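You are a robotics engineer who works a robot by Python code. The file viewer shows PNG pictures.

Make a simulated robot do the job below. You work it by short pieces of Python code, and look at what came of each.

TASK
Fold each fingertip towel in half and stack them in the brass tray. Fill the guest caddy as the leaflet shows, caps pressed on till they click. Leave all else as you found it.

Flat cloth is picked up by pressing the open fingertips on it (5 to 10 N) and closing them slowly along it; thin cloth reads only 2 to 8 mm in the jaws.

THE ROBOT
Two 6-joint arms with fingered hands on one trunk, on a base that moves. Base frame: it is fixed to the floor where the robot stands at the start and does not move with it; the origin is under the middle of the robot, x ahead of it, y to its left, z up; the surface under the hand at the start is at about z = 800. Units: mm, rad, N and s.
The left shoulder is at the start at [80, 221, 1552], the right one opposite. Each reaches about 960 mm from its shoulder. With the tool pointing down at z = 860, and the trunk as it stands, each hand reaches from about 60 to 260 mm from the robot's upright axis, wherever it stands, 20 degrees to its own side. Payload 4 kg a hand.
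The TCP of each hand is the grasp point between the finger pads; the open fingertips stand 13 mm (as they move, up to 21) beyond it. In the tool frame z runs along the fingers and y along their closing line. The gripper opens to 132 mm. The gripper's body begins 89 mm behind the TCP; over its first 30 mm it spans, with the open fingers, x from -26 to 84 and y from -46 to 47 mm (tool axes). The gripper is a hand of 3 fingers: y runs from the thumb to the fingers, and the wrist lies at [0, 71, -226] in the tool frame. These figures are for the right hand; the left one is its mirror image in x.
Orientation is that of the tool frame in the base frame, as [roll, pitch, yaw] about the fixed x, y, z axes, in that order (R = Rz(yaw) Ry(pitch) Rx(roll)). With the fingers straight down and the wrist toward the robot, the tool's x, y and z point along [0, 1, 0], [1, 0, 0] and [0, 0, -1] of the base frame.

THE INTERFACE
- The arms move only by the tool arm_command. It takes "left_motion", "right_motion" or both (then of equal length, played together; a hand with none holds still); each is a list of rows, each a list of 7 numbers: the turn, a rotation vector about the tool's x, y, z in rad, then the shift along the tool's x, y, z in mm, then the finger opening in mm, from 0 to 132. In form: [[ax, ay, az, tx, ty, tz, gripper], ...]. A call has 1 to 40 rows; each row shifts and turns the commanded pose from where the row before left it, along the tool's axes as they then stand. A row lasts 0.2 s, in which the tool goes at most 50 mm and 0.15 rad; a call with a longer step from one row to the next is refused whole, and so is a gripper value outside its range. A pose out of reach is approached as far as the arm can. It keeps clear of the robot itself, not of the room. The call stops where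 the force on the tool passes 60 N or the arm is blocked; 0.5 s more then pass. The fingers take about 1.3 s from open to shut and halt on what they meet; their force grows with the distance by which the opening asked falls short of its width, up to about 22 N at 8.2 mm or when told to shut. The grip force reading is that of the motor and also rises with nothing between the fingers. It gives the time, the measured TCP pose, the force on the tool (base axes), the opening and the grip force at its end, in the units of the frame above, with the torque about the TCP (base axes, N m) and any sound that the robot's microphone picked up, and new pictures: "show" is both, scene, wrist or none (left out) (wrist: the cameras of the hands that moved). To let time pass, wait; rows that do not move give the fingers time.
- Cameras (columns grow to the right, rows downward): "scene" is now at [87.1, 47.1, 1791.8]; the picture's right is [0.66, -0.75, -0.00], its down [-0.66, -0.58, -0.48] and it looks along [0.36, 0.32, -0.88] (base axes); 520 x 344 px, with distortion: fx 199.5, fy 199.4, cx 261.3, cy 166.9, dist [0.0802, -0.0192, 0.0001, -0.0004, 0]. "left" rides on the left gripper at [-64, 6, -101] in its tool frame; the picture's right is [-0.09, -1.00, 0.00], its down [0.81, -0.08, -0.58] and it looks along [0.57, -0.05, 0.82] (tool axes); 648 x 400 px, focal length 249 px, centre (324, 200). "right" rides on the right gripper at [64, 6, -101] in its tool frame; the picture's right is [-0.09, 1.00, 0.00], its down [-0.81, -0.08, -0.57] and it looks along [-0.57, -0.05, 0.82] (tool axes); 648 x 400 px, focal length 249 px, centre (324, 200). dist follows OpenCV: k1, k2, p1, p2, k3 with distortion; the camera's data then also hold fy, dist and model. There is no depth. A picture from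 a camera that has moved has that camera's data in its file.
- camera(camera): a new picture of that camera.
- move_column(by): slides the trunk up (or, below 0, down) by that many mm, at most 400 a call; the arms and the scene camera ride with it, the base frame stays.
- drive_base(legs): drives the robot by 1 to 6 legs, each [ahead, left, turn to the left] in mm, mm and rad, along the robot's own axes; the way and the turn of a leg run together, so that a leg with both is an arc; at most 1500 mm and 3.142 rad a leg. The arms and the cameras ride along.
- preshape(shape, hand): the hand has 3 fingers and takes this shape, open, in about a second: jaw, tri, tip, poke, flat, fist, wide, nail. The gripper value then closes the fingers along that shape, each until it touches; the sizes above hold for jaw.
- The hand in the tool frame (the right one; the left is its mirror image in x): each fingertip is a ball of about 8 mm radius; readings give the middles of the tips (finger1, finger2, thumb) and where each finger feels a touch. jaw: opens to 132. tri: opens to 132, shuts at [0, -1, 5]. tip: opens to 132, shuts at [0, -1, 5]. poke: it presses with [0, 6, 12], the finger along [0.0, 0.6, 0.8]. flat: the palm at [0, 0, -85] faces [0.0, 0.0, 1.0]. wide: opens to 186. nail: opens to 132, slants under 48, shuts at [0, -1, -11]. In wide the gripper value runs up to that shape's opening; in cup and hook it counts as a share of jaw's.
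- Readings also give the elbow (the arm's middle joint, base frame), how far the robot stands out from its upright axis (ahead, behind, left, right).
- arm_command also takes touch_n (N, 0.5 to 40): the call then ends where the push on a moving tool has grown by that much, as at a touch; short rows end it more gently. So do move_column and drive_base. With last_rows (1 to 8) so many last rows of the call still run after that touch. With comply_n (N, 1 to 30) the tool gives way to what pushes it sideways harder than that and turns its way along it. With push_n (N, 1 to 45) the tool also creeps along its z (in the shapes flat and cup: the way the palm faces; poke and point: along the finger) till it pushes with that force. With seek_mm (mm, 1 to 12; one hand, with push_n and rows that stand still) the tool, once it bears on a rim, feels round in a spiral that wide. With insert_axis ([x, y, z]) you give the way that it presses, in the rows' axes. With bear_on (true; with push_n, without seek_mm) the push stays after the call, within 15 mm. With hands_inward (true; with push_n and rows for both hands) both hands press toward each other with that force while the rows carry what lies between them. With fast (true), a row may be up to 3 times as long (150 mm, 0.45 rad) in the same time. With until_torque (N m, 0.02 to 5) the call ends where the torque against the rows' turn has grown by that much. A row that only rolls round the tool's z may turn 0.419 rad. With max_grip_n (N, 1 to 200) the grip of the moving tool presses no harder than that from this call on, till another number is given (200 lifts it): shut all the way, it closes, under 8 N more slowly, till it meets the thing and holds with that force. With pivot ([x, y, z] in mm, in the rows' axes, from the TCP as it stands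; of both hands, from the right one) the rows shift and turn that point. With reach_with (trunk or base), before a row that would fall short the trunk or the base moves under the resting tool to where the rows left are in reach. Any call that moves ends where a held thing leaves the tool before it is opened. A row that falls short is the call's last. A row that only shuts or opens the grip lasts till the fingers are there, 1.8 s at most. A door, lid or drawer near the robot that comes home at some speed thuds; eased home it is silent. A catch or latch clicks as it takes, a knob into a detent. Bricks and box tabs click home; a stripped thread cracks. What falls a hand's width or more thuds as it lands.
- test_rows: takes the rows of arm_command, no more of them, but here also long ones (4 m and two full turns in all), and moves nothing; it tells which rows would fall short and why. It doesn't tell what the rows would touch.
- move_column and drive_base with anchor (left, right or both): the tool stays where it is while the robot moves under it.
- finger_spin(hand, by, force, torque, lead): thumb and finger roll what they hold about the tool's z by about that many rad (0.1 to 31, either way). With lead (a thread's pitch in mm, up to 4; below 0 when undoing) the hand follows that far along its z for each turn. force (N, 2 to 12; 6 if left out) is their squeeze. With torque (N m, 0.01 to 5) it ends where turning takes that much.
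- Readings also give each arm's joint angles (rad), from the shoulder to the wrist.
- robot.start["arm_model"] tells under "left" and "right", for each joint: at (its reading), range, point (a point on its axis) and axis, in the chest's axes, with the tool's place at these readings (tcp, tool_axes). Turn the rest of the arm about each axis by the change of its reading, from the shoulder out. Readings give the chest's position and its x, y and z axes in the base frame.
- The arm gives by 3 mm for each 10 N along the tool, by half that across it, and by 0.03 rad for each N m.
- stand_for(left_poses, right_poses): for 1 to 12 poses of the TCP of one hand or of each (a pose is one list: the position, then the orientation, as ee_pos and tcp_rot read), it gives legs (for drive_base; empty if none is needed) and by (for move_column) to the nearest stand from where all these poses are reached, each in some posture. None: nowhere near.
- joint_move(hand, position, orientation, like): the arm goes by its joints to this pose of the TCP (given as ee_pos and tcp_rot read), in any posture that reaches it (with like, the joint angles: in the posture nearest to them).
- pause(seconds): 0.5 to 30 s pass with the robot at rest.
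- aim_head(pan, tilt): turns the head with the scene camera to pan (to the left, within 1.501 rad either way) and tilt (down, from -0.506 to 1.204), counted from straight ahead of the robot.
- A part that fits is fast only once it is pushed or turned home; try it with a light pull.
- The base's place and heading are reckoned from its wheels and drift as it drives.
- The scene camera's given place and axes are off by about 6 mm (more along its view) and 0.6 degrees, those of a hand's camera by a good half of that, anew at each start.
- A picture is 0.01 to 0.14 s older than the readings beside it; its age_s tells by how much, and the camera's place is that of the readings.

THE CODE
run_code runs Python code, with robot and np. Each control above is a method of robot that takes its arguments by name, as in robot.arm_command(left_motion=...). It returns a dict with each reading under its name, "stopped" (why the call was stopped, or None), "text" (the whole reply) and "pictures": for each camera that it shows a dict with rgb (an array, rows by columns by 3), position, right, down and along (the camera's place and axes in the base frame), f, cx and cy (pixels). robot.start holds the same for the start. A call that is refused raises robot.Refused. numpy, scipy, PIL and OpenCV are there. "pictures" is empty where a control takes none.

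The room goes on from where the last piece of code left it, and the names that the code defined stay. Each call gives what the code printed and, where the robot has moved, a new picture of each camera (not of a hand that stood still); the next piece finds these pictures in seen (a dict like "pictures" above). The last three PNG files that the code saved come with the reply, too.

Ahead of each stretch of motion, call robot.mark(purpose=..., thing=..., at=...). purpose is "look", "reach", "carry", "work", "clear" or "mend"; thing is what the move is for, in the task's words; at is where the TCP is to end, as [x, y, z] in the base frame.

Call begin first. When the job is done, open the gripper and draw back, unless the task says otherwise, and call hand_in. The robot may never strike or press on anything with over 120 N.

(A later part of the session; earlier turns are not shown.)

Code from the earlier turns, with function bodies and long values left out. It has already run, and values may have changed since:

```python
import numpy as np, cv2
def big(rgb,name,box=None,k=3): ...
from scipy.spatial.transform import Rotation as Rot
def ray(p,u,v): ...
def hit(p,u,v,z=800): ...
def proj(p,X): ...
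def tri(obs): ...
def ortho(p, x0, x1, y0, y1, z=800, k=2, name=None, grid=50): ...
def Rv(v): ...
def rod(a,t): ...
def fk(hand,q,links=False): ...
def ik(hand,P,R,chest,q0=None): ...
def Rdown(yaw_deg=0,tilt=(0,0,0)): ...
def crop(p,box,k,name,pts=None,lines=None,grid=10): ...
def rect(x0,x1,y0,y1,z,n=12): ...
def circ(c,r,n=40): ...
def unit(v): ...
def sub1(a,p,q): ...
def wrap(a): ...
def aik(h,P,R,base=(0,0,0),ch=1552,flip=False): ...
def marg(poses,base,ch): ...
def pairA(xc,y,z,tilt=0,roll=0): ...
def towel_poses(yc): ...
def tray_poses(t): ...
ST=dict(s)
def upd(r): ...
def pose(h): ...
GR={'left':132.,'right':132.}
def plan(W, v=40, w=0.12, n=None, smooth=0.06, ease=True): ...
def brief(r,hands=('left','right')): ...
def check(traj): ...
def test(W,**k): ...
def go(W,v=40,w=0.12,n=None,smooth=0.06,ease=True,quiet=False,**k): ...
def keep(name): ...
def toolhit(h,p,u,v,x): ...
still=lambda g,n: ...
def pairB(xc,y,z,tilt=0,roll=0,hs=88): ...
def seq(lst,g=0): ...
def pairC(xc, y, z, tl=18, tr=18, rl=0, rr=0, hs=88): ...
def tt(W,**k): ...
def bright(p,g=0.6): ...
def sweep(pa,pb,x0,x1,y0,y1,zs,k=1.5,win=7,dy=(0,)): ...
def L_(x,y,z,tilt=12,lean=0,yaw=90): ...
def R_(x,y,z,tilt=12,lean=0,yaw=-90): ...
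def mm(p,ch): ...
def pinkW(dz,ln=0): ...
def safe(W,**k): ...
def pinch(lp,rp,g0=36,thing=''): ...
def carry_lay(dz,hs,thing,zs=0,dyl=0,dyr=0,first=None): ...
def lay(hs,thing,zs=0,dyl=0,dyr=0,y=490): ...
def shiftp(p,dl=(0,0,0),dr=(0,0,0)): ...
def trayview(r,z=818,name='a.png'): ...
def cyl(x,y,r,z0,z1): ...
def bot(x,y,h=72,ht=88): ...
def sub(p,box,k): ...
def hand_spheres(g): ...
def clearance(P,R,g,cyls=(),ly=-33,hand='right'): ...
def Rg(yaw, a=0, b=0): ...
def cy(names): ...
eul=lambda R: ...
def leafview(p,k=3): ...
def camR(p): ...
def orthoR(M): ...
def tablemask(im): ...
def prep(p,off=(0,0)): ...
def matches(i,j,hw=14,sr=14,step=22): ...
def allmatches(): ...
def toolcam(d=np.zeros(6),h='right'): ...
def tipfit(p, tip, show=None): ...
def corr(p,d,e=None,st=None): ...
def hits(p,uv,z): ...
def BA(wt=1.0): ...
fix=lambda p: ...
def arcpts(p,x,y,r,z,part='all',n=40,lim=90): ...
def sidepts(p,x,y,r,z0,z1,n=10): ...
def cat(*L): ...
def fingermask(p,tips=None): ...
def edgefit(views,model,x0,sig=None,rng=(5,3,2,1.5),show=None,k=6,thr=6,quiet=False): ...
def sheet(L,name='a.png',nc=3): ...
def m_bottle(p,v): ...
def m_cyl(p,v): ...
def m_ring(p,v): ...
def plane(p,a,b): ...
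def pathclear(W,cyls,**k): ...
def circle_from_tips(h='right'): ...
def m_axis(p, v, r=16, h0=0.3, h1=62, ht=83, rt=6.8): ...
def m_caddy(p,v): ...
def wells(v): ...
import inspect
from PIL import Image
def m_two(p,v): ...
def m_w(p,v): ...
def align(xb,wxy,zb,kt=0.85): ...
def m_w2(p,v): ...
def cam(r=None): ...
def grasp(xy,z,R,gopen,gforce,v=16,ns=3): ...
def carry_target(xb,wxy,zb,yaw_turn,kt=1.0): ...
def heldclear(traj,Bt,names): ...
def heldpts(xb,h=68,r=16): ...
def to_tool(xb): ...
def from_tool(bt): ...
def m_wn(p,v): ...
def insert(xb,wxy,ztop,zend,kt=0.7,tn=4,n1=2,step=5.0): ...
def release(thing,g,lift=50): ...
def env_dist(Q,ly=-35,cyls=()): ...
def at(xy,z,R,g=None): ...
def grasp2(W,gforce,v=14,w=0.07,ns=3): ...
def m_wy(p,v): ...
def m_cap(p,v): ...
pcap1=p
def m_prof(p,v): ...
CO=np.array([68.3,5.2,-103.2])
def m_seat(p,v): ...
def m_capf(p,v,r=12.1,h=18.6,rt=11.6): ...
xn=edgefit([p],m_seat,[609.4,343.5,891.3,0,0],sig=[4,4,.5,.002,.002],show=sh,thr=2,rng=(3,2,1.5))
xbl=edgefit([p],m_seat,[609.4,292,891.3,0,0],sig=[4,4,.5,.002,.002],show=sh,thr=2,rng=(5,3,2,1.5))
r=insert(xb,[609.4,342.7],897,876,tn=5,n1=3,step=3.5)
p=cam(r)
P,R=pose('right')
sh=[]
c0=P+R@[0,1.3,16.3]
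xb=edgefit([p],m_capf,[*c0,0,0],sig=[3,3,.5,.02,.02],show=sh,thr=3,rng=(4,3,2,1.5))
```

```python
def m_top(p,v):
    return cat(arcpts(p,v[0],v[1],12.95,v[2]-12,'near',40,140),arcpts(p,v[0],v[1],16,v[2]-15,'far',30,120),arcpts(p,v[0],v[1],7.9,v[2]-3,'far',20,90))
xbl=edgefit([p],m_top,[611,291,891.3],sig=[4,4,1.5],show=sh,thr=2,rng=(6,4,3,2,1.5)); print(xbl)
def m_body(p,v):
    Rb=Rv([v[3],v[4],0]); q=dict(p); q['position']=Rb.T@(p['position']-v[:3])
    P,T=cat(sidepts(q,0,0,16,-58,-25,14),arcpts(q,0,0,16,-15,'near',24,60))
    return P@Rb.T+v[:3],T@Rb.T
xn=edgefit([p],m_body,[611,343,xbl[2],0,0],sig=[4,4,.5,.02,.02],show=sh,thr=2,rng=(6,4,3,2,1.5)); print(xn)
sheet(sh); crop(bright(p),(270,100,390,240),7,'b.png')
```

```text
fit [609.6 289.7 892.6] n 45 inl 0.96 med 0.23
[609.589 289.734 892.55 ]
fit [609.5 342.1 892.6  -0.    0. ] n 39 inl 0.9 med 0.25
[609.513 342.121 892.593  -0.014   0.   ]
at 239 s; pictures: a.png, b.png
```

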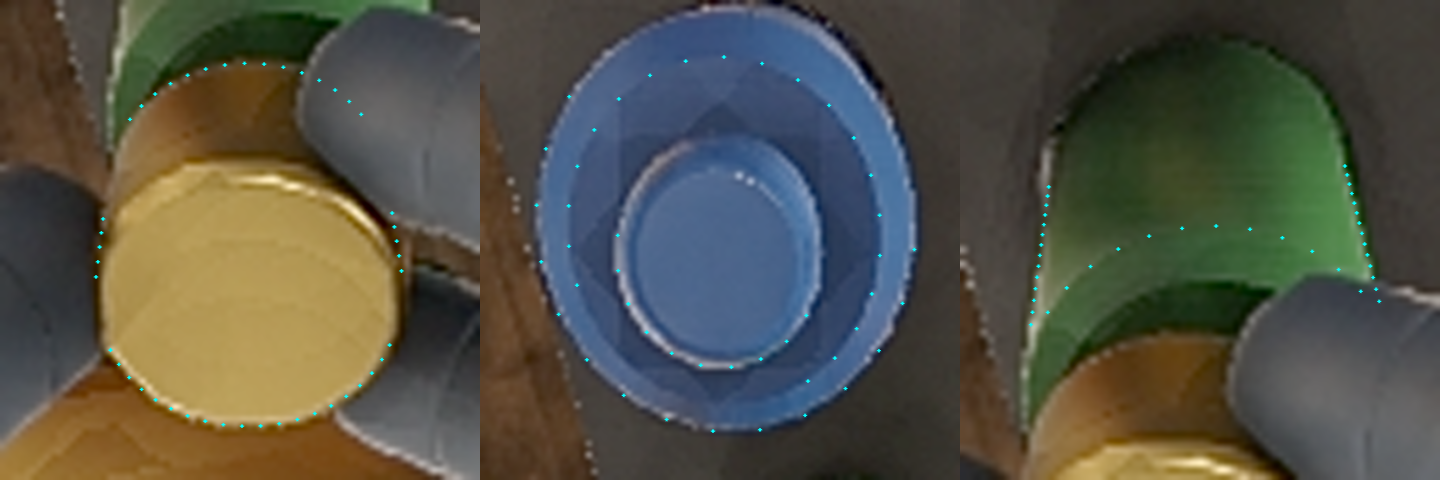

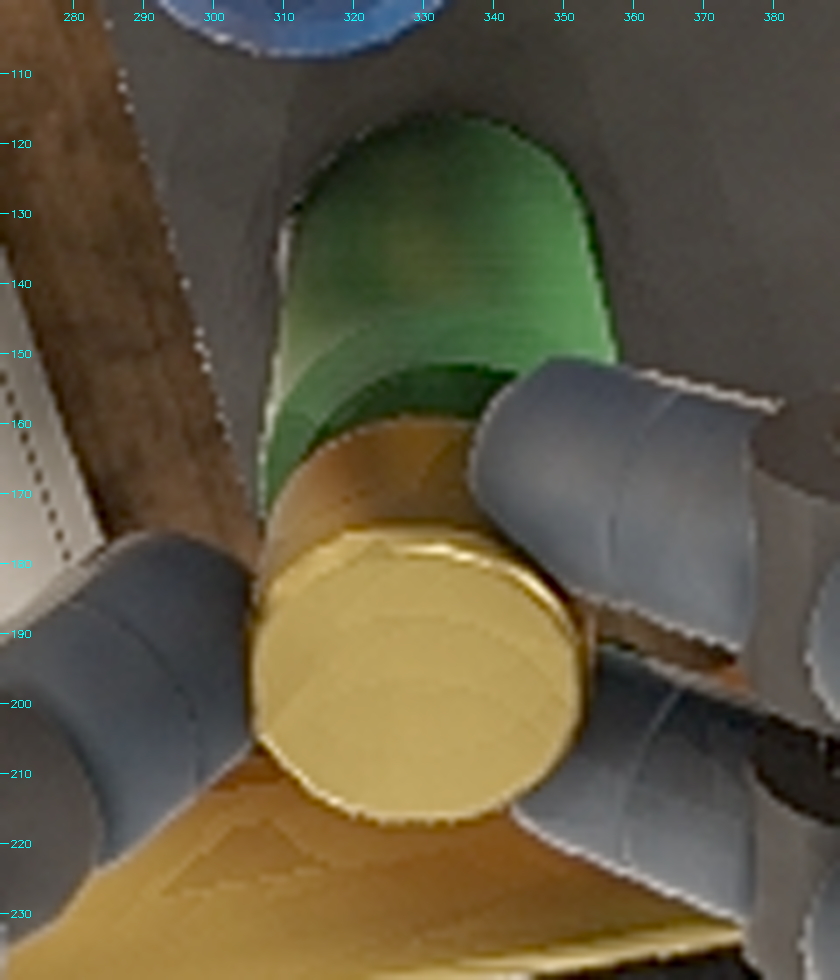

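```python
def wrows(ds,g=None):
    P,R=pose('right'); return [[0,0,0,*[float(a) for a in R.T@np.array(d,float)],float(GR['right'] if g is None else g)] for d in ds]
z0=pose('right')[0][2]
r=upd(robot.arm_command(right_motion=wrows([[-1.6,0.2,0],[-1.6,0.2,0]]+[[0,0,-2]]*7),touch_n=6,show='wrist')); brief(r,['right'])
p=cam(r); P,R=pose('right'); sh=[]; c0=P+R@[0,1.3,16.3]; print('down',z0-P[2])
xb=edgefit([p],m_capf,[*c0,0,0],sig=[3,3,.5,.02,.02],show=sh,thr=3,rng=(4,3,2,1.5)); print(xb,c0)
xbl=edgefit([p],m_top,[610,290,892],sig=[4,4,1.5],show=sh,thr=2,rng=(6,4,3,2,1.5)); print(xbl)
xn=edgefit([p],m_body,[610,342,xbl[2],0,0],sig=[4,4,.5,.02,.02],show=sh,thr=2,rng=(6,4,3,2,1.5)); print(xn)
sheet(sh); crop(bright(p),(270,100,390,240),7,'b.png')
```

```text
t 240.6 stopped: stopped in row 5 (right hand): the force on the tool changed by as much as was asked; the commanded pose now lies on the row's line, as far along as the tool got
  right [611.  343.2 904.8] [-3.137, -0.004, -1.71] F [0.2, 1.0, -0.5] w 17.9 gf 22.1 tips [[11.6, 13.4, 4.8], [-12.1, 14.8, 4.6], [-0.2, -16.7, 2.5]]
   right_touch: [[8.0, 10.2, 3.6], [-7.8, 10.6, 2.7], [0.2, -10.0, 1.1]] | right joints allow a turn about the tool's z of: [0.349, -0.698] | robot x, y, heading: [-12.5, 118.7, 0.016] | chest position: [-6.7, 120.8, 1371.0] | stopped in row 5 (right hand): the force on the tool changed by as much as was asked; the commanded pose now lies on the row's line, as far along as the tool got
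down 0.3000000000000682
fit [609.2 343.1 889.9  -0.1  -0. ] n 42 inl 0.79 med 0.25
[609.229 343.141 889.862  -0.103  -0.012] [609.778 343.305 888.494]
fit [610.4 291.7 893.1] n 45 inl 0.98 med 0.24
[610.403 291.715 893.088]
fit [608.8 344.6 893.1  -0.   -0. ] n 40 inl 0.82 med 0.26
[608.758 344.603 893.141  -0.021  -0.015]
at 241 s; pictures: scene, right, a.png, b.png
```

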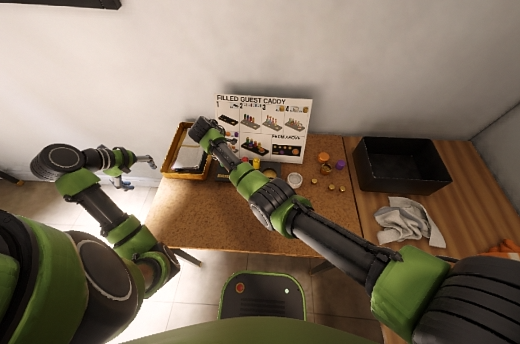

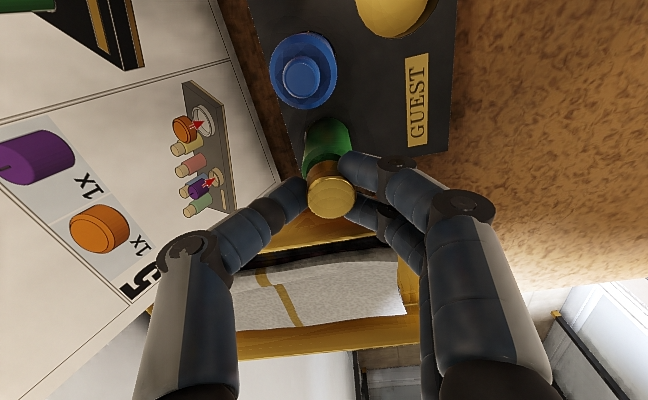

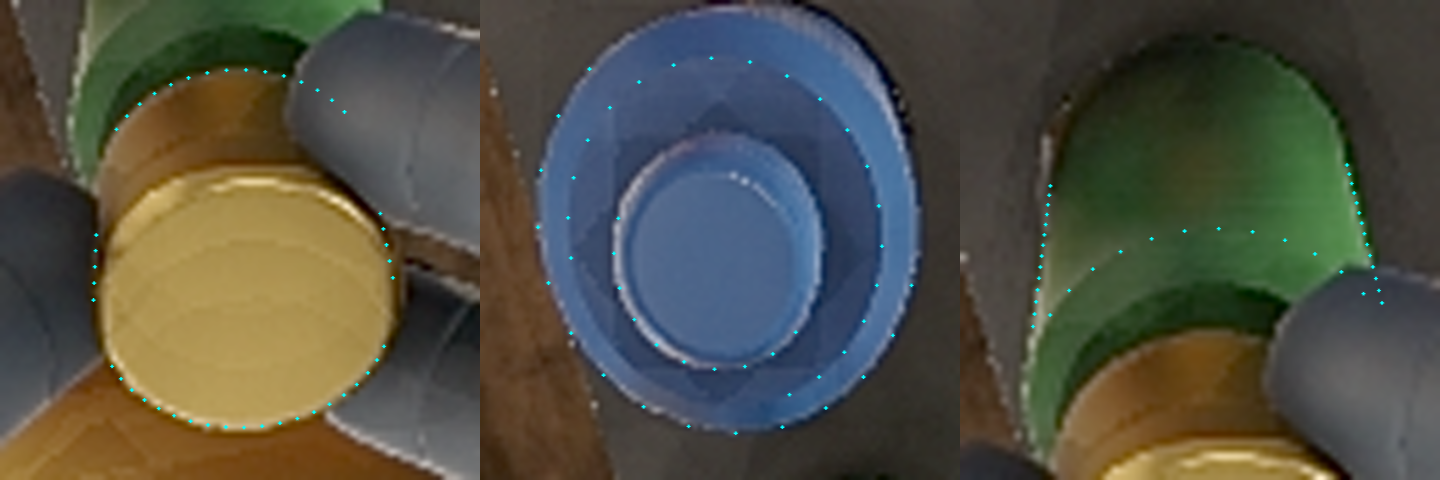

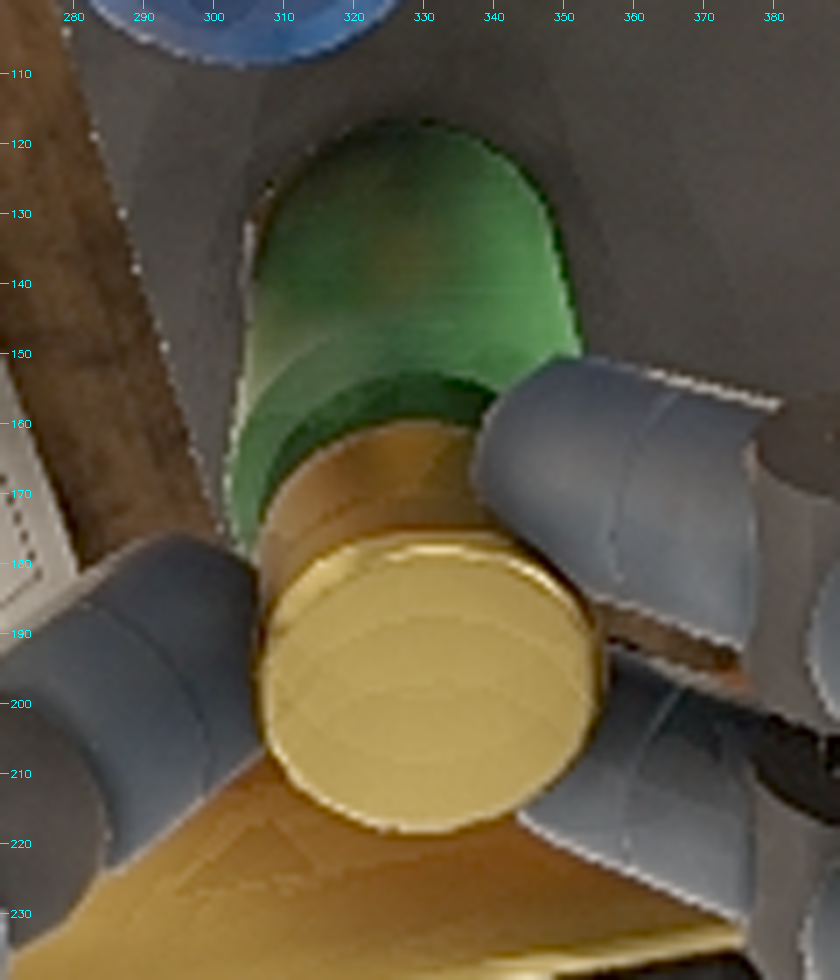

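```python
z0=pose('right')[0][2]
r=upd(robot.arm_command(right_motion=still(0,3),push_n=22,seek_mm=2,show='wrist')); brief(r,['right'])
p=cam(r); P,R=pose('right'); sh=[]; c0=P+R@[0,1.3,15]; print('down',z0-P[2])
crop(bright(p),(270,100,390,240),7,'b.png')
```

```text
t 258.2 stopped: None
  right [610.6 343.2 892. ] [-3.135, -0.002, -1.711] F [-0.4, -0.4, 4.3] w 17.9 gf 22.1 tips [[11.3, 13.0, 4.0], [-12.1, 14.8, 4.6], [-0.2, -16.7, 2.5]]
   left_mean force: [-0.03, 0.05, -0.05] | right_mean force: [-0.05, 0.01, 4.7] | right_touch: [[7.9, 10.2, 5.6], [-8.0, 9.8, 3.1], [0.3, -11.2, 2.2]] | right joints allow a turn about the tool's z of: [0.349, -0.698] | the right tool went since the first touch: [-0.7, 0.4, -0.8] | robot x, y, heading: [-12.5, 118.7, 0.016] | chest position: [-7.4, 120.4, 1371.2]
down 12.799999999999955
at 258 s; pictures: scene, right, b.png
```

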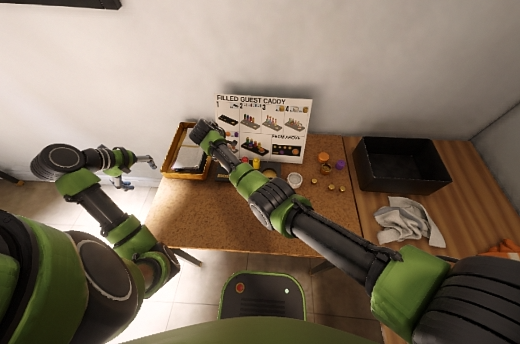

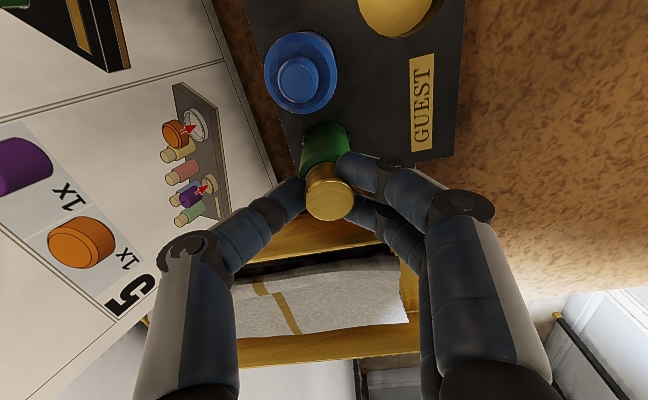

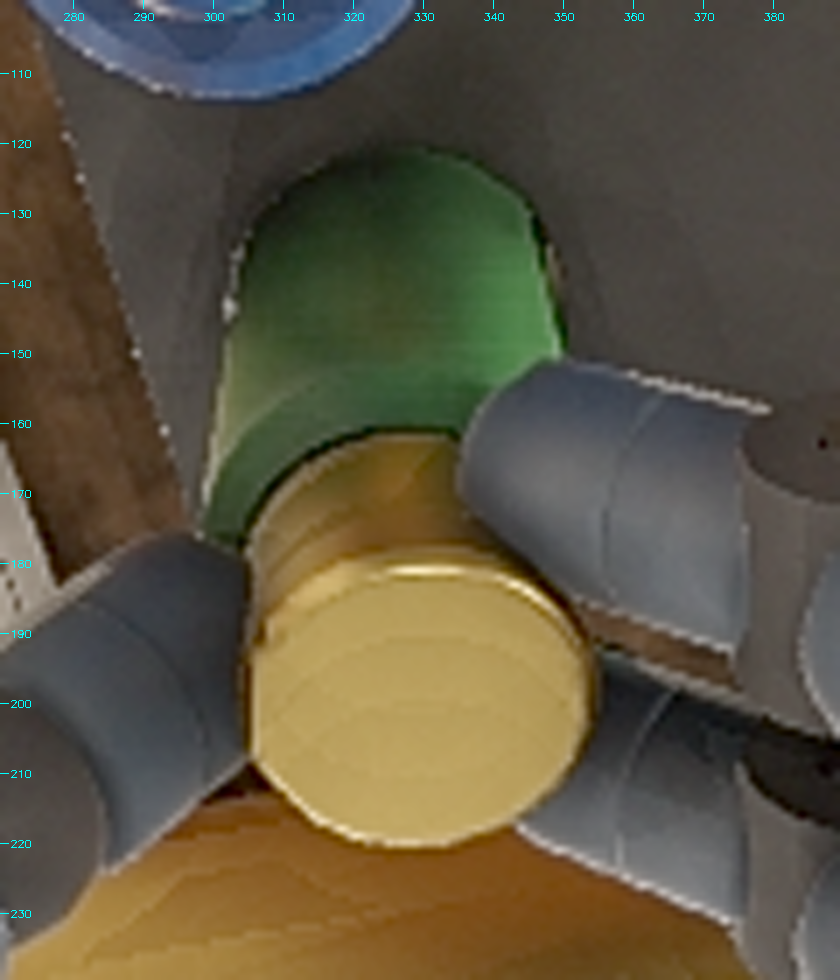

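```python
print(r['text']); print([k for k in r if not k.startswith(('left','right'))])
sh=[]
xbl=edgefit([p],m_top,[610,291,892],sig=[4,4,1.5],show=sh,thr=2,rng=(6,4,3,2,1.5)); print(xbl)
xn=edgefit([p],m_body,[609,343,xbl[2],0,0],sig=[4,4,.5,.02,.02],show=sh,thr=2,rng=(6,4,3,2,1.5)); print(xn)
xb=edgefit([p],m_capf,[c0[0],c0[1],879,0,0],sig=[1,1,2,.02,.02],show=sh,thr=3,rng=(4,3,2,1.5)); print(xb,c0)
sheet(sh)
```

```text
t: 258.2
left_ee_pos: [429.0, 577.3, 999.1]
left_tcp_rot: [-3.007, 0.11, -2.254]
left_wrist_force: [0.4, -0.7, -0.4]
left_mean force: [-0.03, 0.05, -0.05]
left_ft_torque: [-0.03, -0.01, 0.01]
left_width: 80.2
left_grip_force: 0.0
left_shape: jaw
left_fingertips: [[-12.1, 48.1, 5.3], [11.4, 46.7, 4.7], [0.1, -48.2, 5.8]]
left_joint angles: [0.799, 0.194, 0.0, 2.119, 0.901, -1.936, 2.101]
left_elbow: [142.1, 418.0, 1012.7]
right_ee_pos: [610.6, 343.2, 892.0]
right_tcp_rot: [-3.135, -0.002, -1.711]
right_wrist_force: [-0.4, -0.4, 4.3]
right_mean force: [-0.05, 0.01, 4.7]
right_ft_torque: [-0.04, 0.07, 0.01]
right_width: 17.9
right_grip_force: 22.1
right_shape: jaw
right_fingertips: [[11.3, 13.0, 4.0], [-12.1, 14.8, 4.6], [-0.2, -16.7, 2.5]]
right_touch: [[7.9, 10.2, 5.6], [-8.0, 9.8, 3.1], [0.3, -11.2, 2.2]]
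right_joint angles: [-0.763, 0.843, 0.0, 0.754, -0.59, -1.185, -2.115]
right_elbow: [290.0, 111.1, 1150.0]
right joints allow a turn about the tool's z of: [0.349, -0.698]
the right tool went since the first touch: [-0.7, 0.4, -0.8]
trunk travel left (down, up): [-623.0, 217.0]
robot x, y, heading: [-12.5, 118.7, 0.016]
stands out: [685.0, 290.0, 564.0, 320.0]
chest position: [-7.4, 120.4, 1371.2]
chest axes: [[0.9999, 0.0133, -0.002], [-0.0133, 0.9999, -0.0017], [0.002, 0.0017, 1.0]]
head pan, tilt: [0.051, 1.0]
['stopped', 'text', 't', 'the right tool went since the first touch', 'trunk travel left (down, up)', 'robot x, y, heading', 'stands out', 'chest position', 'chest axes', 'head pan, tilt', 'pictures']
fit [610.4 291.  890.8] n 44 inl 1.0 med 0.24
[610.438 290.985 890.819]
fit [608.9 343.1 890.9  -0.   -0. ] n 39 inl 0.85 med 0.28
[608.878 343.089 890.9    -0.006  -0.039]
fit [610.1 343.4 878.6  -0.1  -0.1] n 44 inl 0.8 med 0.22
[610.13  343.416 878.633  -0.06   -0.064] [609.407 343.338 876.992]
at 258 s; pictures: a.png
```

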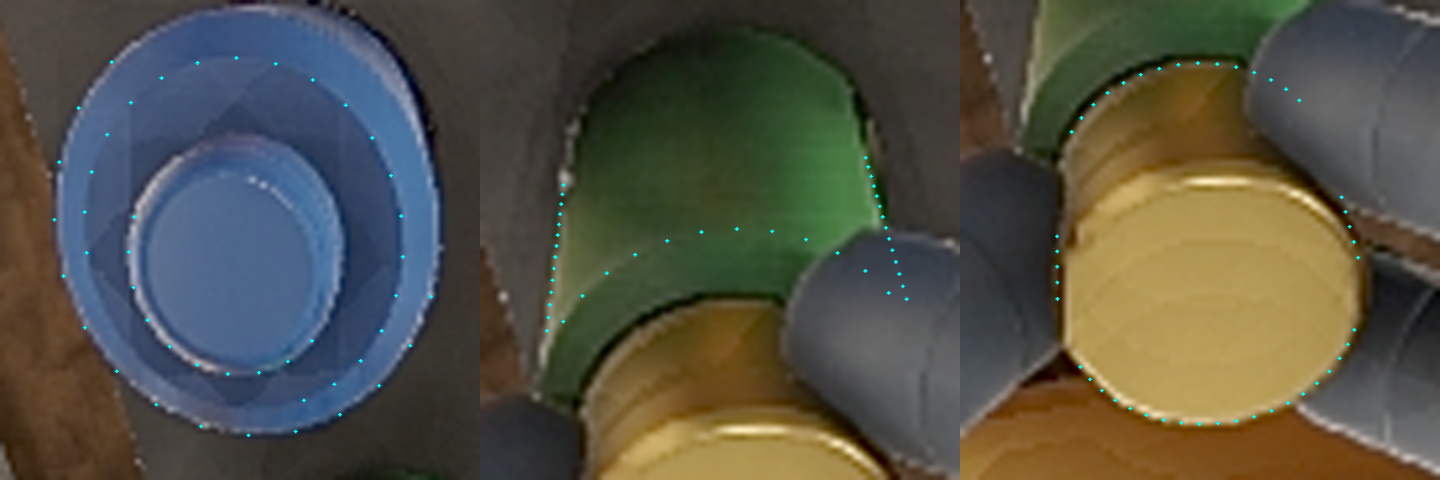

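```python
z0=pose('right')[0][2]
r=upd(robot.arm_command(right_motion=still(0,5),push_n=25,show='wrist')); brief(r,['right'])
p=cam(r); P,R=pose('right'); print('down',z0-P[2])
crop(bright(p),(270,100,390,240),7,'b.png')
```

```text
t 259.4 stopped: None
  right [610.8 344.4 894.3] [-3.135, -0.001, -1.709] F [-3.1, -3.7, 26.9] w 19.2 gf 22.5 tips [[11.3, 13.0, 4.0], [-11.7, 13.2, 3.5], [-1.2, -17.5, 2.7]]
   left_mean force: [0.02, 0.23, 0.25] | right_mean force: [-1.23, -2.62, 18.24] | right_touch: [[7.0, 9.5, 9.3], [-7.0, 10.1, 6.5], [0.3, -10.6, 2.9]] | right joints allow a turn about the tool's z of: [0.349, -0.698] | robot x, y, heading: [-12.5, 118.7, 0.016] | chest position: [-9.8, 117.9, 1371.4]
down -2.2999999999999545
at 259 s; pictures: scene, b.png
```

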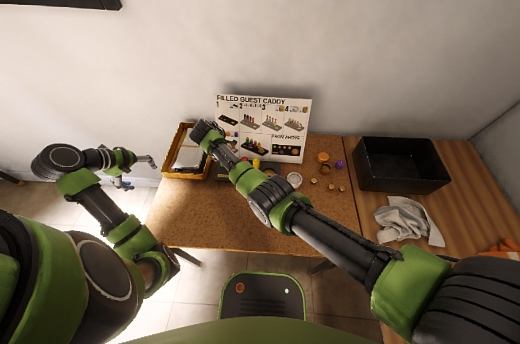

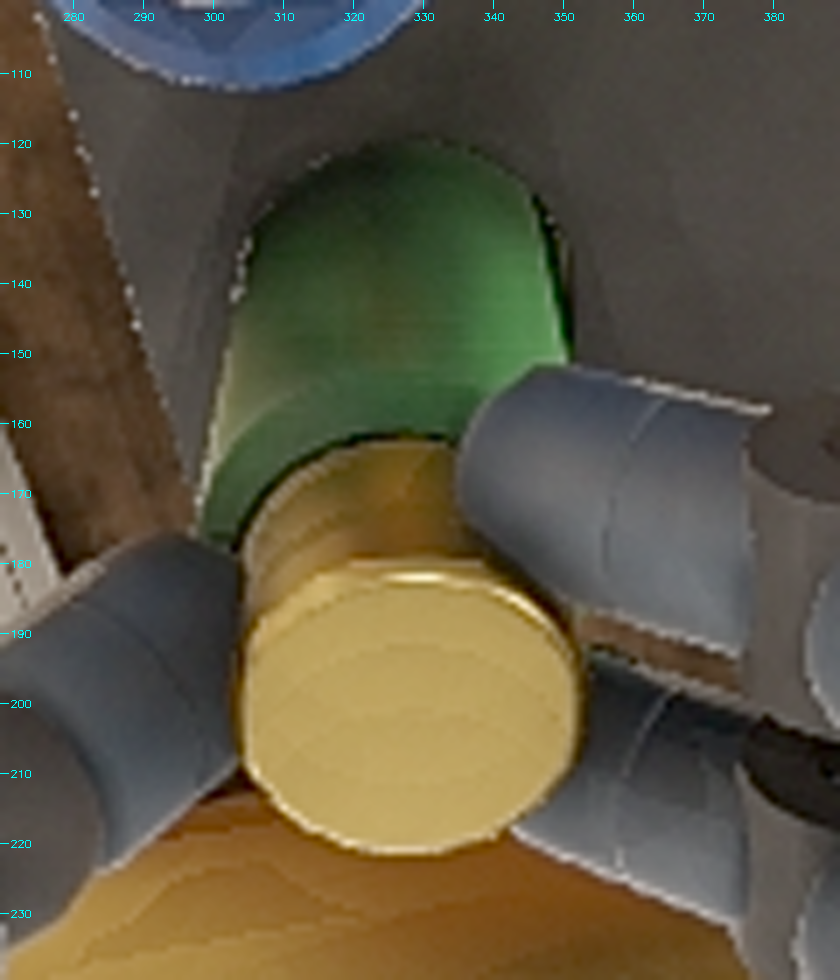

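```python
robot.mark(purpose='work',thing='light pull on the green bottle cap',at=[611.,343.,900.])
z0=pose('right')[0][2]
r=upd(robot.arm_command(right_motion=wrows([[0,0,4]]*3+[[0,0,2]]+[[0,0,0]]*3),show='wrist')); brief(r,['right'])
p=cam(r); P,R=pose('right'); print('up',P[2]-z0)
crop(bright(p),(270,100,390,240),7,'b.png')
```

```text
t 260.9 stopped: None
  right [609.9 343.5 892.7] [-3.135, -0.002, -1.711] F [-0.3, 0.9, 3.4] w 18.2 gf 21.9 tips [[11.3, 13.0, 4.0], [-12.9, 12.6, 3.7], [0.0, -15.5, 3.1]]
   left_mean force: [-0.12, 0.3, 0.16] | right_mean force: [0.23, -0.05, 2.62] | right_touch: [[8.1, 9.4, 3.1], [-8.0, 9.9, 3.4], [-0.1, -11.3, 1.7]] | right joints allow a turn about the tool's z of: [0.349, -0.698] | robot x, y, heading: [-12.5, 118.7, 0.016] | chest position: [-6.5, 120.1, 1371.2]
up -1.599999999999909
at 261 s; pictures: scene, b.png
```

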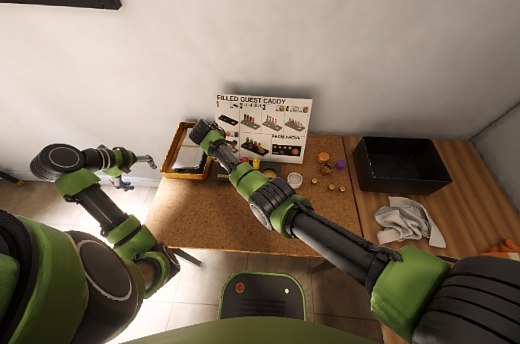

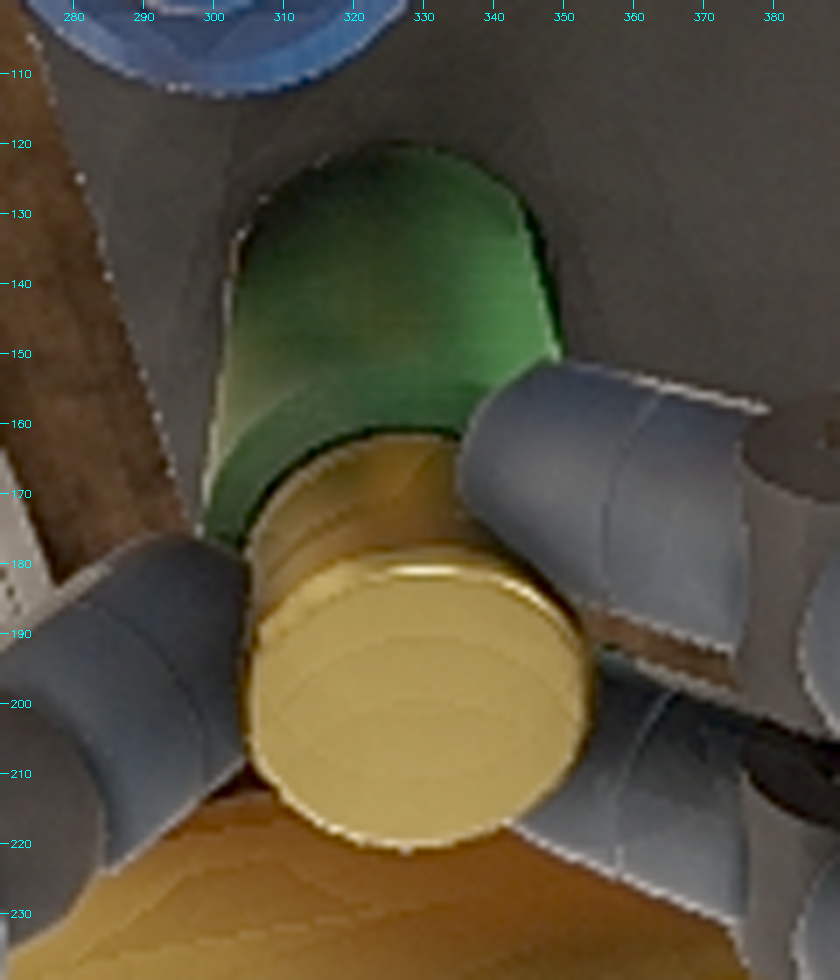

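```python
z0=pose('right')[0][2]; pa=p
r=upd(robot.arm_command(right_motion=wrows([[0,0,3.3]]*2+[[0,0,0]]*3),show='wrist')); brief(r,['right'])
p=cam(r); P,R=pose('right'); print('up',P[2]-z0)
Image.fromarray(np.hstack([crop(bright(q),(280,90,380,230),6,None) for q in (pa,p)])).save('b.png')
```

```text
t 262.0 stopped: None
  right [608.3 343.1 899.5] [-3.135, -0.002, -1.711] F [1.0, -0.3, -0.3] w 16.9 gf 15.2 tips [[12.7, 14.5, 5.5], [-12.4, 14.0, 5.1], [0.0, -15.5, 3.1]]
   left_mean force: [-0.23, -0.26, -0.08] | right_mean force: [0.21, 0.02, -0.22] | right_touch: [[8.0, 10.4, 4.4], [-8.7, 10.8, 3.9], [0.3, -9.3, 1.3]] | right joints allow a turn about the tool's z of: [0.349, -0.698] | robot x, y, heading: [-12.5, 118.7, 0.016] | chest position: [-6.1, 120.2, 1371.2]
up 6.7999999999999545
at 262 s; pictures: scene, right, b.png
```

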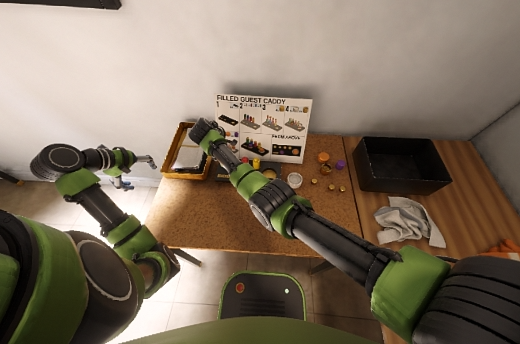

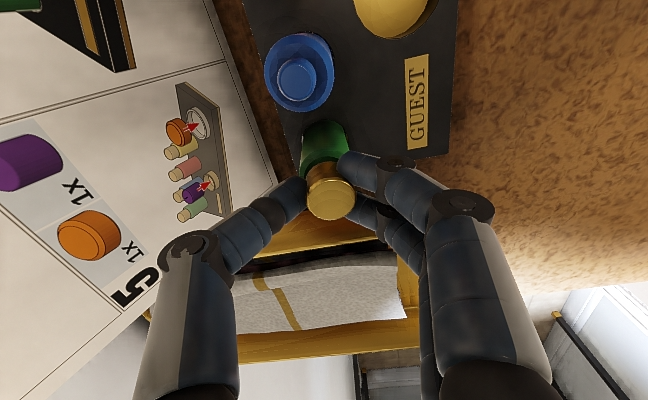

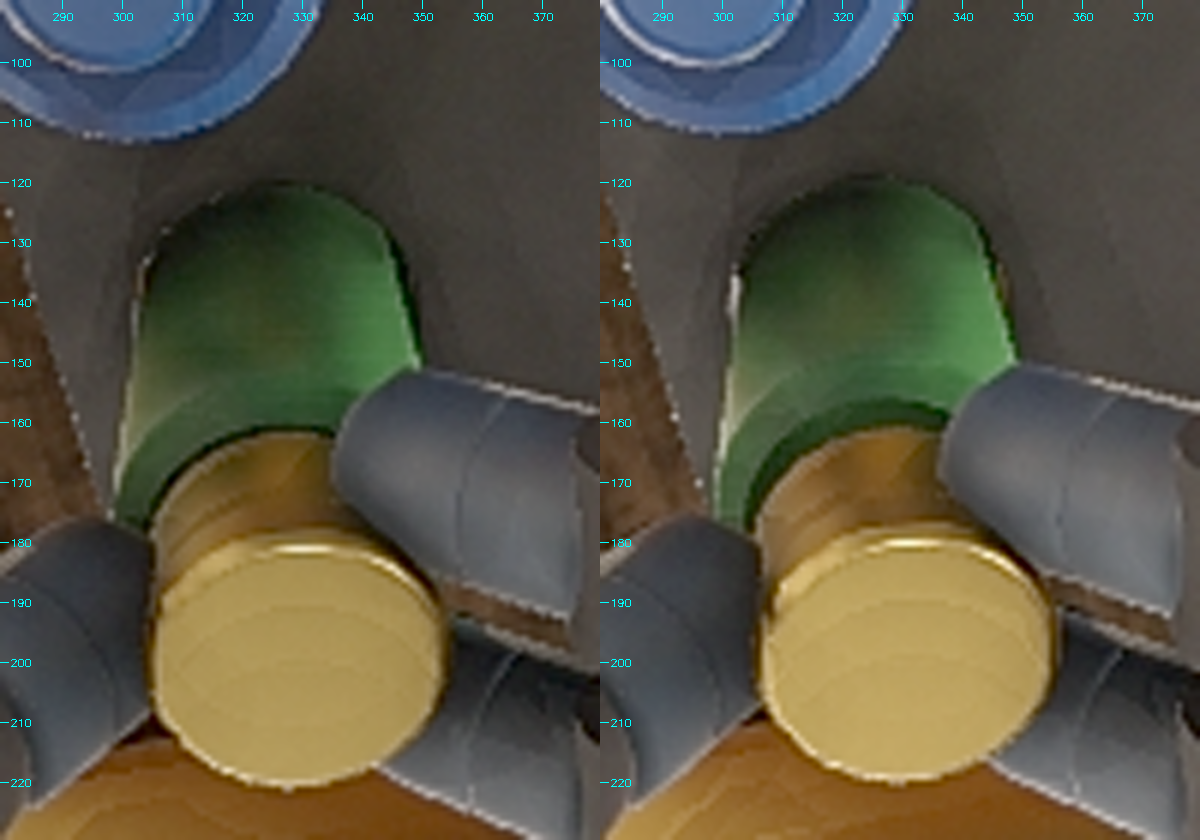

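```python
robot.mark(purpose='mend',thing='brass cap on the green bottle',at=[609.,343.,913.])
r=upd(robot.arm_command(right_motion=wrows([[0,0,4],[0,0,6],[0,0,4]]),show='wrist')); brief(r,['right'])
p=cam(r); P,R=pose('right'); sh=[]; c0=P+R@[0,1.3,14.5]
xbl=edgefit([p],m_top,[610,291,892],sig=[4,4,1.5],show=sh,thr=2,rng=(6,4,3,2,1.5)); print(xbl)
def m_sh(p,v):
    Rb=Rv([v[3],v[4],0]); q=dict(p); q['position']=Rb.T@(p['position']-v[:3])
    P,T=cat(sidepts(q,0,0,16,-58,-20,14),arcpts(q,0,0,16,-15,'near',28,70),arcpts(q,0,0,12.95,-12,'near',28,80))
    return P@Rb.T+v[:3],T@Rb.T
xn=edgefit([p],m_sh,[609,343,xbl[2],0,0],sig=[4,4,.5,.01,.01],show=sh,thr=2,rng=(5,3,2,1.5)); print(xn)
xb=edgefit([p],m_capf,[*c0,0,0],sig=[2,2,1.5,.01,.05],show=sh,thr=3,rng=(4,3,2,1.5)); print(xb,c0)
sheet(sh); Image.fromarray(np.hstack([crop(bright(q),(280,90,380,230),6,None) for q in (pcap1,p)])).save('b.png')
```

```text
t 263.1 stopped: None
  right [610.1 342.5 914. ] [-3.135, -0.002, -1.711] F [0.0, 0.5, -0.4] w 16.9 gf 15.7 tips [[12.7, 14.5, 5.5], [-12.4, 14.0, 5.1], [0.0, -15.5, 3.1]]
   right_touch: [[7.7, 9.8, 3.6], [-7.8, 11.7, 3.7], [-0.2, -10.0, 2.3]] | right joints allow a turn about the tool's z of: [0.524, -0.698] | robot x, y, heading: [-12.5, 118.7, 0.016] | chest position: [-6.2, 120.2, 1371.2]
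fit [610.3 290.5 892.5] n 45 inl 1.0 med 0.2
[610.267 290.532 892.48 ]
fit [611.6 343.6 892.6  -0.    0. ] n 53 inl 0.83 med 0.25
[611.564 343.609 892.559  -0.005   0.004]
fit [609.5 343.  900.5  -0.   -0.1] n 45 inl 0.78 med 0.28
[609.53  342.989 900.476  -0.004  -0.125] [608.903 342.64  899.492]
at 263 s; pictures: scene, right, a.png, b.png
```

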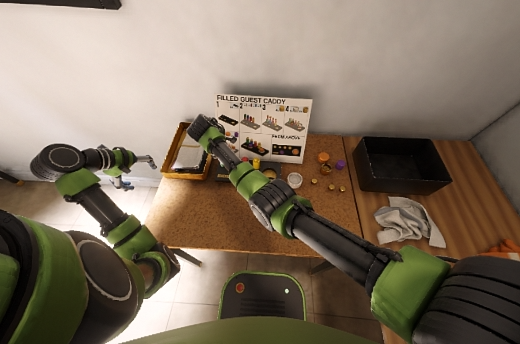

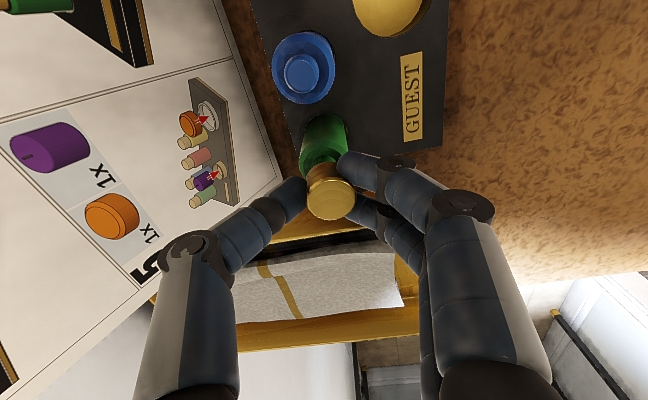

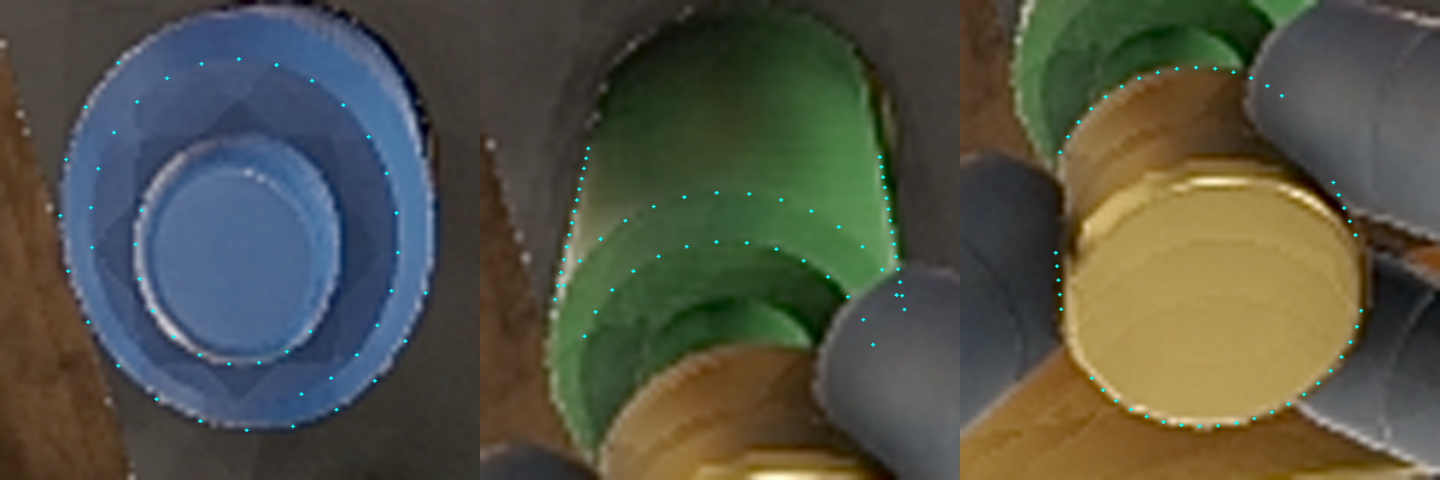

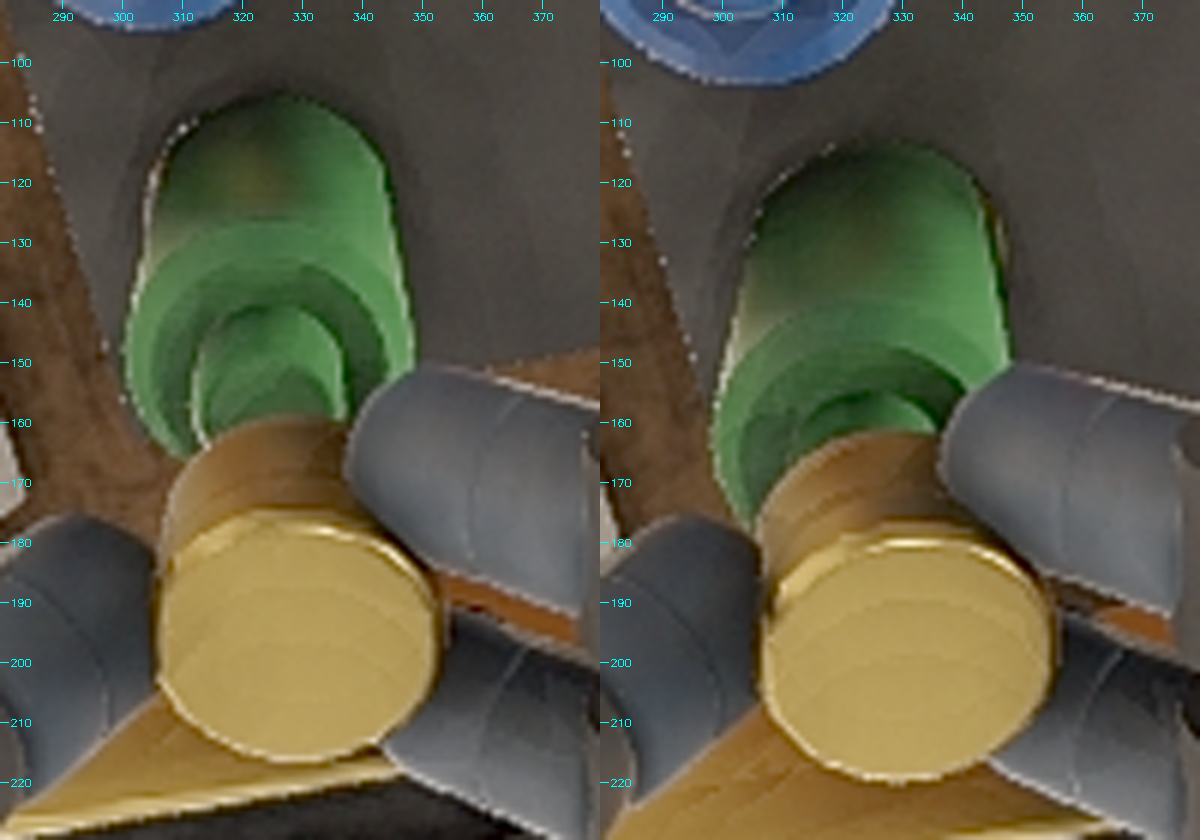

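```python
CAPM=dict(r=12.1,h=18.6,rt=11.6)
def toolview(q,P,R):
    t=dict(q); t['position']=CO.copy()
    for k in ('right','down','along'): t[k]=R.T@np.array(q[k])
    # flip so that z is up: rotate pi about y
    F=np.diag([-1.,1,-1]); t['position']=F@t['position']
    for k in ('right','down','along'): t[k]=F@t[k]
    return t
def m_capt(p,v):
    cx,cy_,d,tx,ty,r,h,rt=v
    Rb=Rv([tx,ty,0]); b=np.array([cx,cy_,-4.])-Rb[:,2]*d
    return m_capf(p,np.array([*b,tx,ty]),r,h,rt)
R0_=Rot.from_euler('xyz',[-3.132,-0.001,-1.71]).as_matrix()
sh=[]
t0=toolview(pcap1,None,R0_)
v0=edgefit([t0],m_capt,[0,1.3,12.3,0,0,12.1,18.6,11.6],sig=[.7,1,.7,.003,.003,.3,1,.5],show=sh,thr=3,rng=(4,3,2,1.5,1),quiet=True); print(v0)
t1=toolview(p,*pose('right'))
v1=edgefit([t1],m_capt,[v0[0],v0[1],10,0,0,*v0[5:]],sig=[.3,.7,3,.1,.1,.01,.01,.01],show=sh,thr=3,rng=(5,4,3,2,1.5,1),quiet=True); print(v1)
t2=toolview(pa,*pose('right'))
v2=edgefit([t2],m_capt,[v0[0],v0[1],10,0,0,*v0[5:]],sig=[.3,.7,3,.1,.1,.01,.01,.01],show=sh,thr=3,rng=(5,4,3,2,1.5,1),quiet=True); print(v2)
sheet(sh)
```

```text
[-0.709  1.678 12.554 -0.001  0.    11.262 20.18  11.547]
[-0.813  1.653  9.693 -0.112 -0.031 11.263 20.18  11.547]
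[-0.58   1.01   9.294 -0.074  0.004 11.261 20.18  11.547]
at 263 s; pictures: a.png
```

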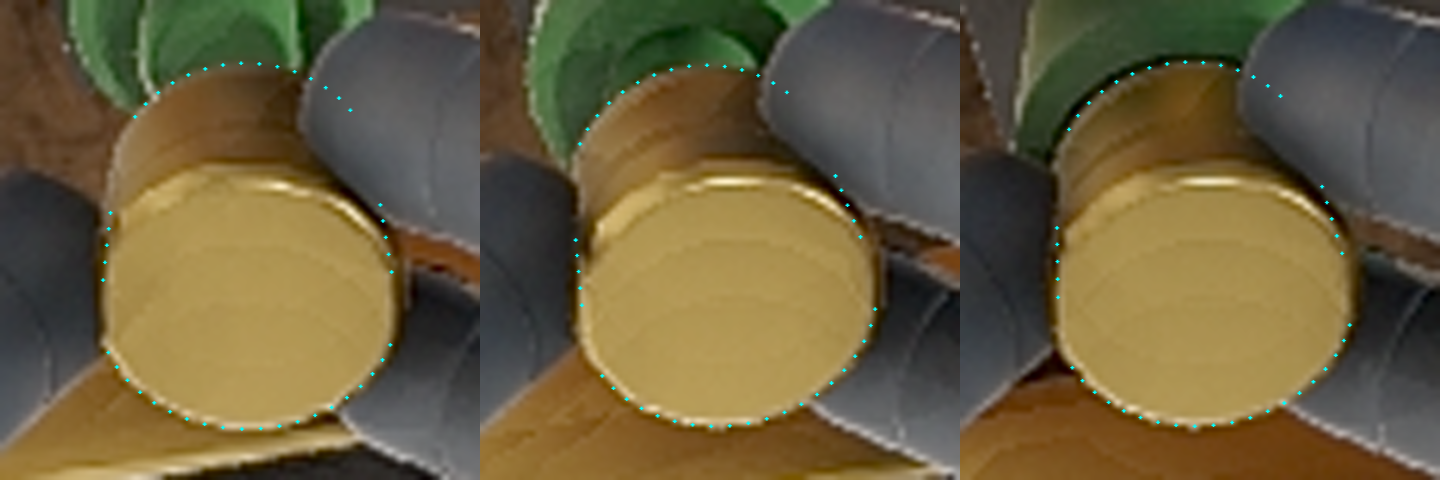

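```python
Ff=np.diag([-1.,1,-1])
def cap_world(v):
    P,R=pose('right'); ax=Rv([v[3],v[4],0])[:,2]; b=np.array([v[0]+0.4,v[1],-4.])-ax*v[2]; a=R@Ff@ax
    return np.array([*(P+R@Ff@b),-a[1],a[0]])
xb=cap_world(v1); print(xb,xn)
robot.mark(purpose='work',thing='brass cap on the green bottle',at=[613.,343.,893.])
P1,R1=align(xb,xn[:2],897,1.0)
r=go({'right':[(P1,R1,0)]},n=3,ease=False,show='wrist')
p=cam(r); sh=[]
xn=edgefit([p],m_sh,[*xn[:3],0,0],sig=[4,4,1,.01,.01],show=sh,thr=2,rng=(5,3,2,1.5)); print(xn)
v1=edgefit([toolview(p,*pose('right'))],m_capt,v1,sig=[.3,.7,1,.03,.03,.01,.01,.01],show=sh,thr=3,rng=(3,2,1.5,1),quiet=True); xb=cap_world(v1); print(v1,xb)
sheet(sh)
```

```text
[609.61  342.432 900.369   0.013  -0.122] [611.564 343.609 892.559  -0.005   0.004]
t 265.0 stopped: None
  right [613.4 345.1 908.8] [3.03, -0.035, -1.709] F [0.1, -0.3, 0.1] w 16.8 gf 15.2 tips [[12.3, 12.8, 5.8], [-11.8, 13.9, 3.3], [0.0, -15.5, 3.1]]
   right_touch: [[7.8, 9.8, 3.4], [-7.7, 11.6, 3.8], [0.0, -9.5, 3.3]] | right joints allow a turn about the tool's z of: [0.175, -0.698] | robot x, y, heading: [-12.5, 118.7, 0.016] | chest position: [-6.0, 120.2, 1371.2]
fit [610.4 344.3 893.   -0.   -0. ] n 54 inl 0.93 med 0.24
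[610.378 344.25  892.997  -0.002  -0.002]
[-0.307  1.35   9.561 -0.107 -0.03  11.262 20.18  11.547] [611.579 345.265 895.413  -0.004   0.005]
at 265 s; pictures: scene, right, a.png
```

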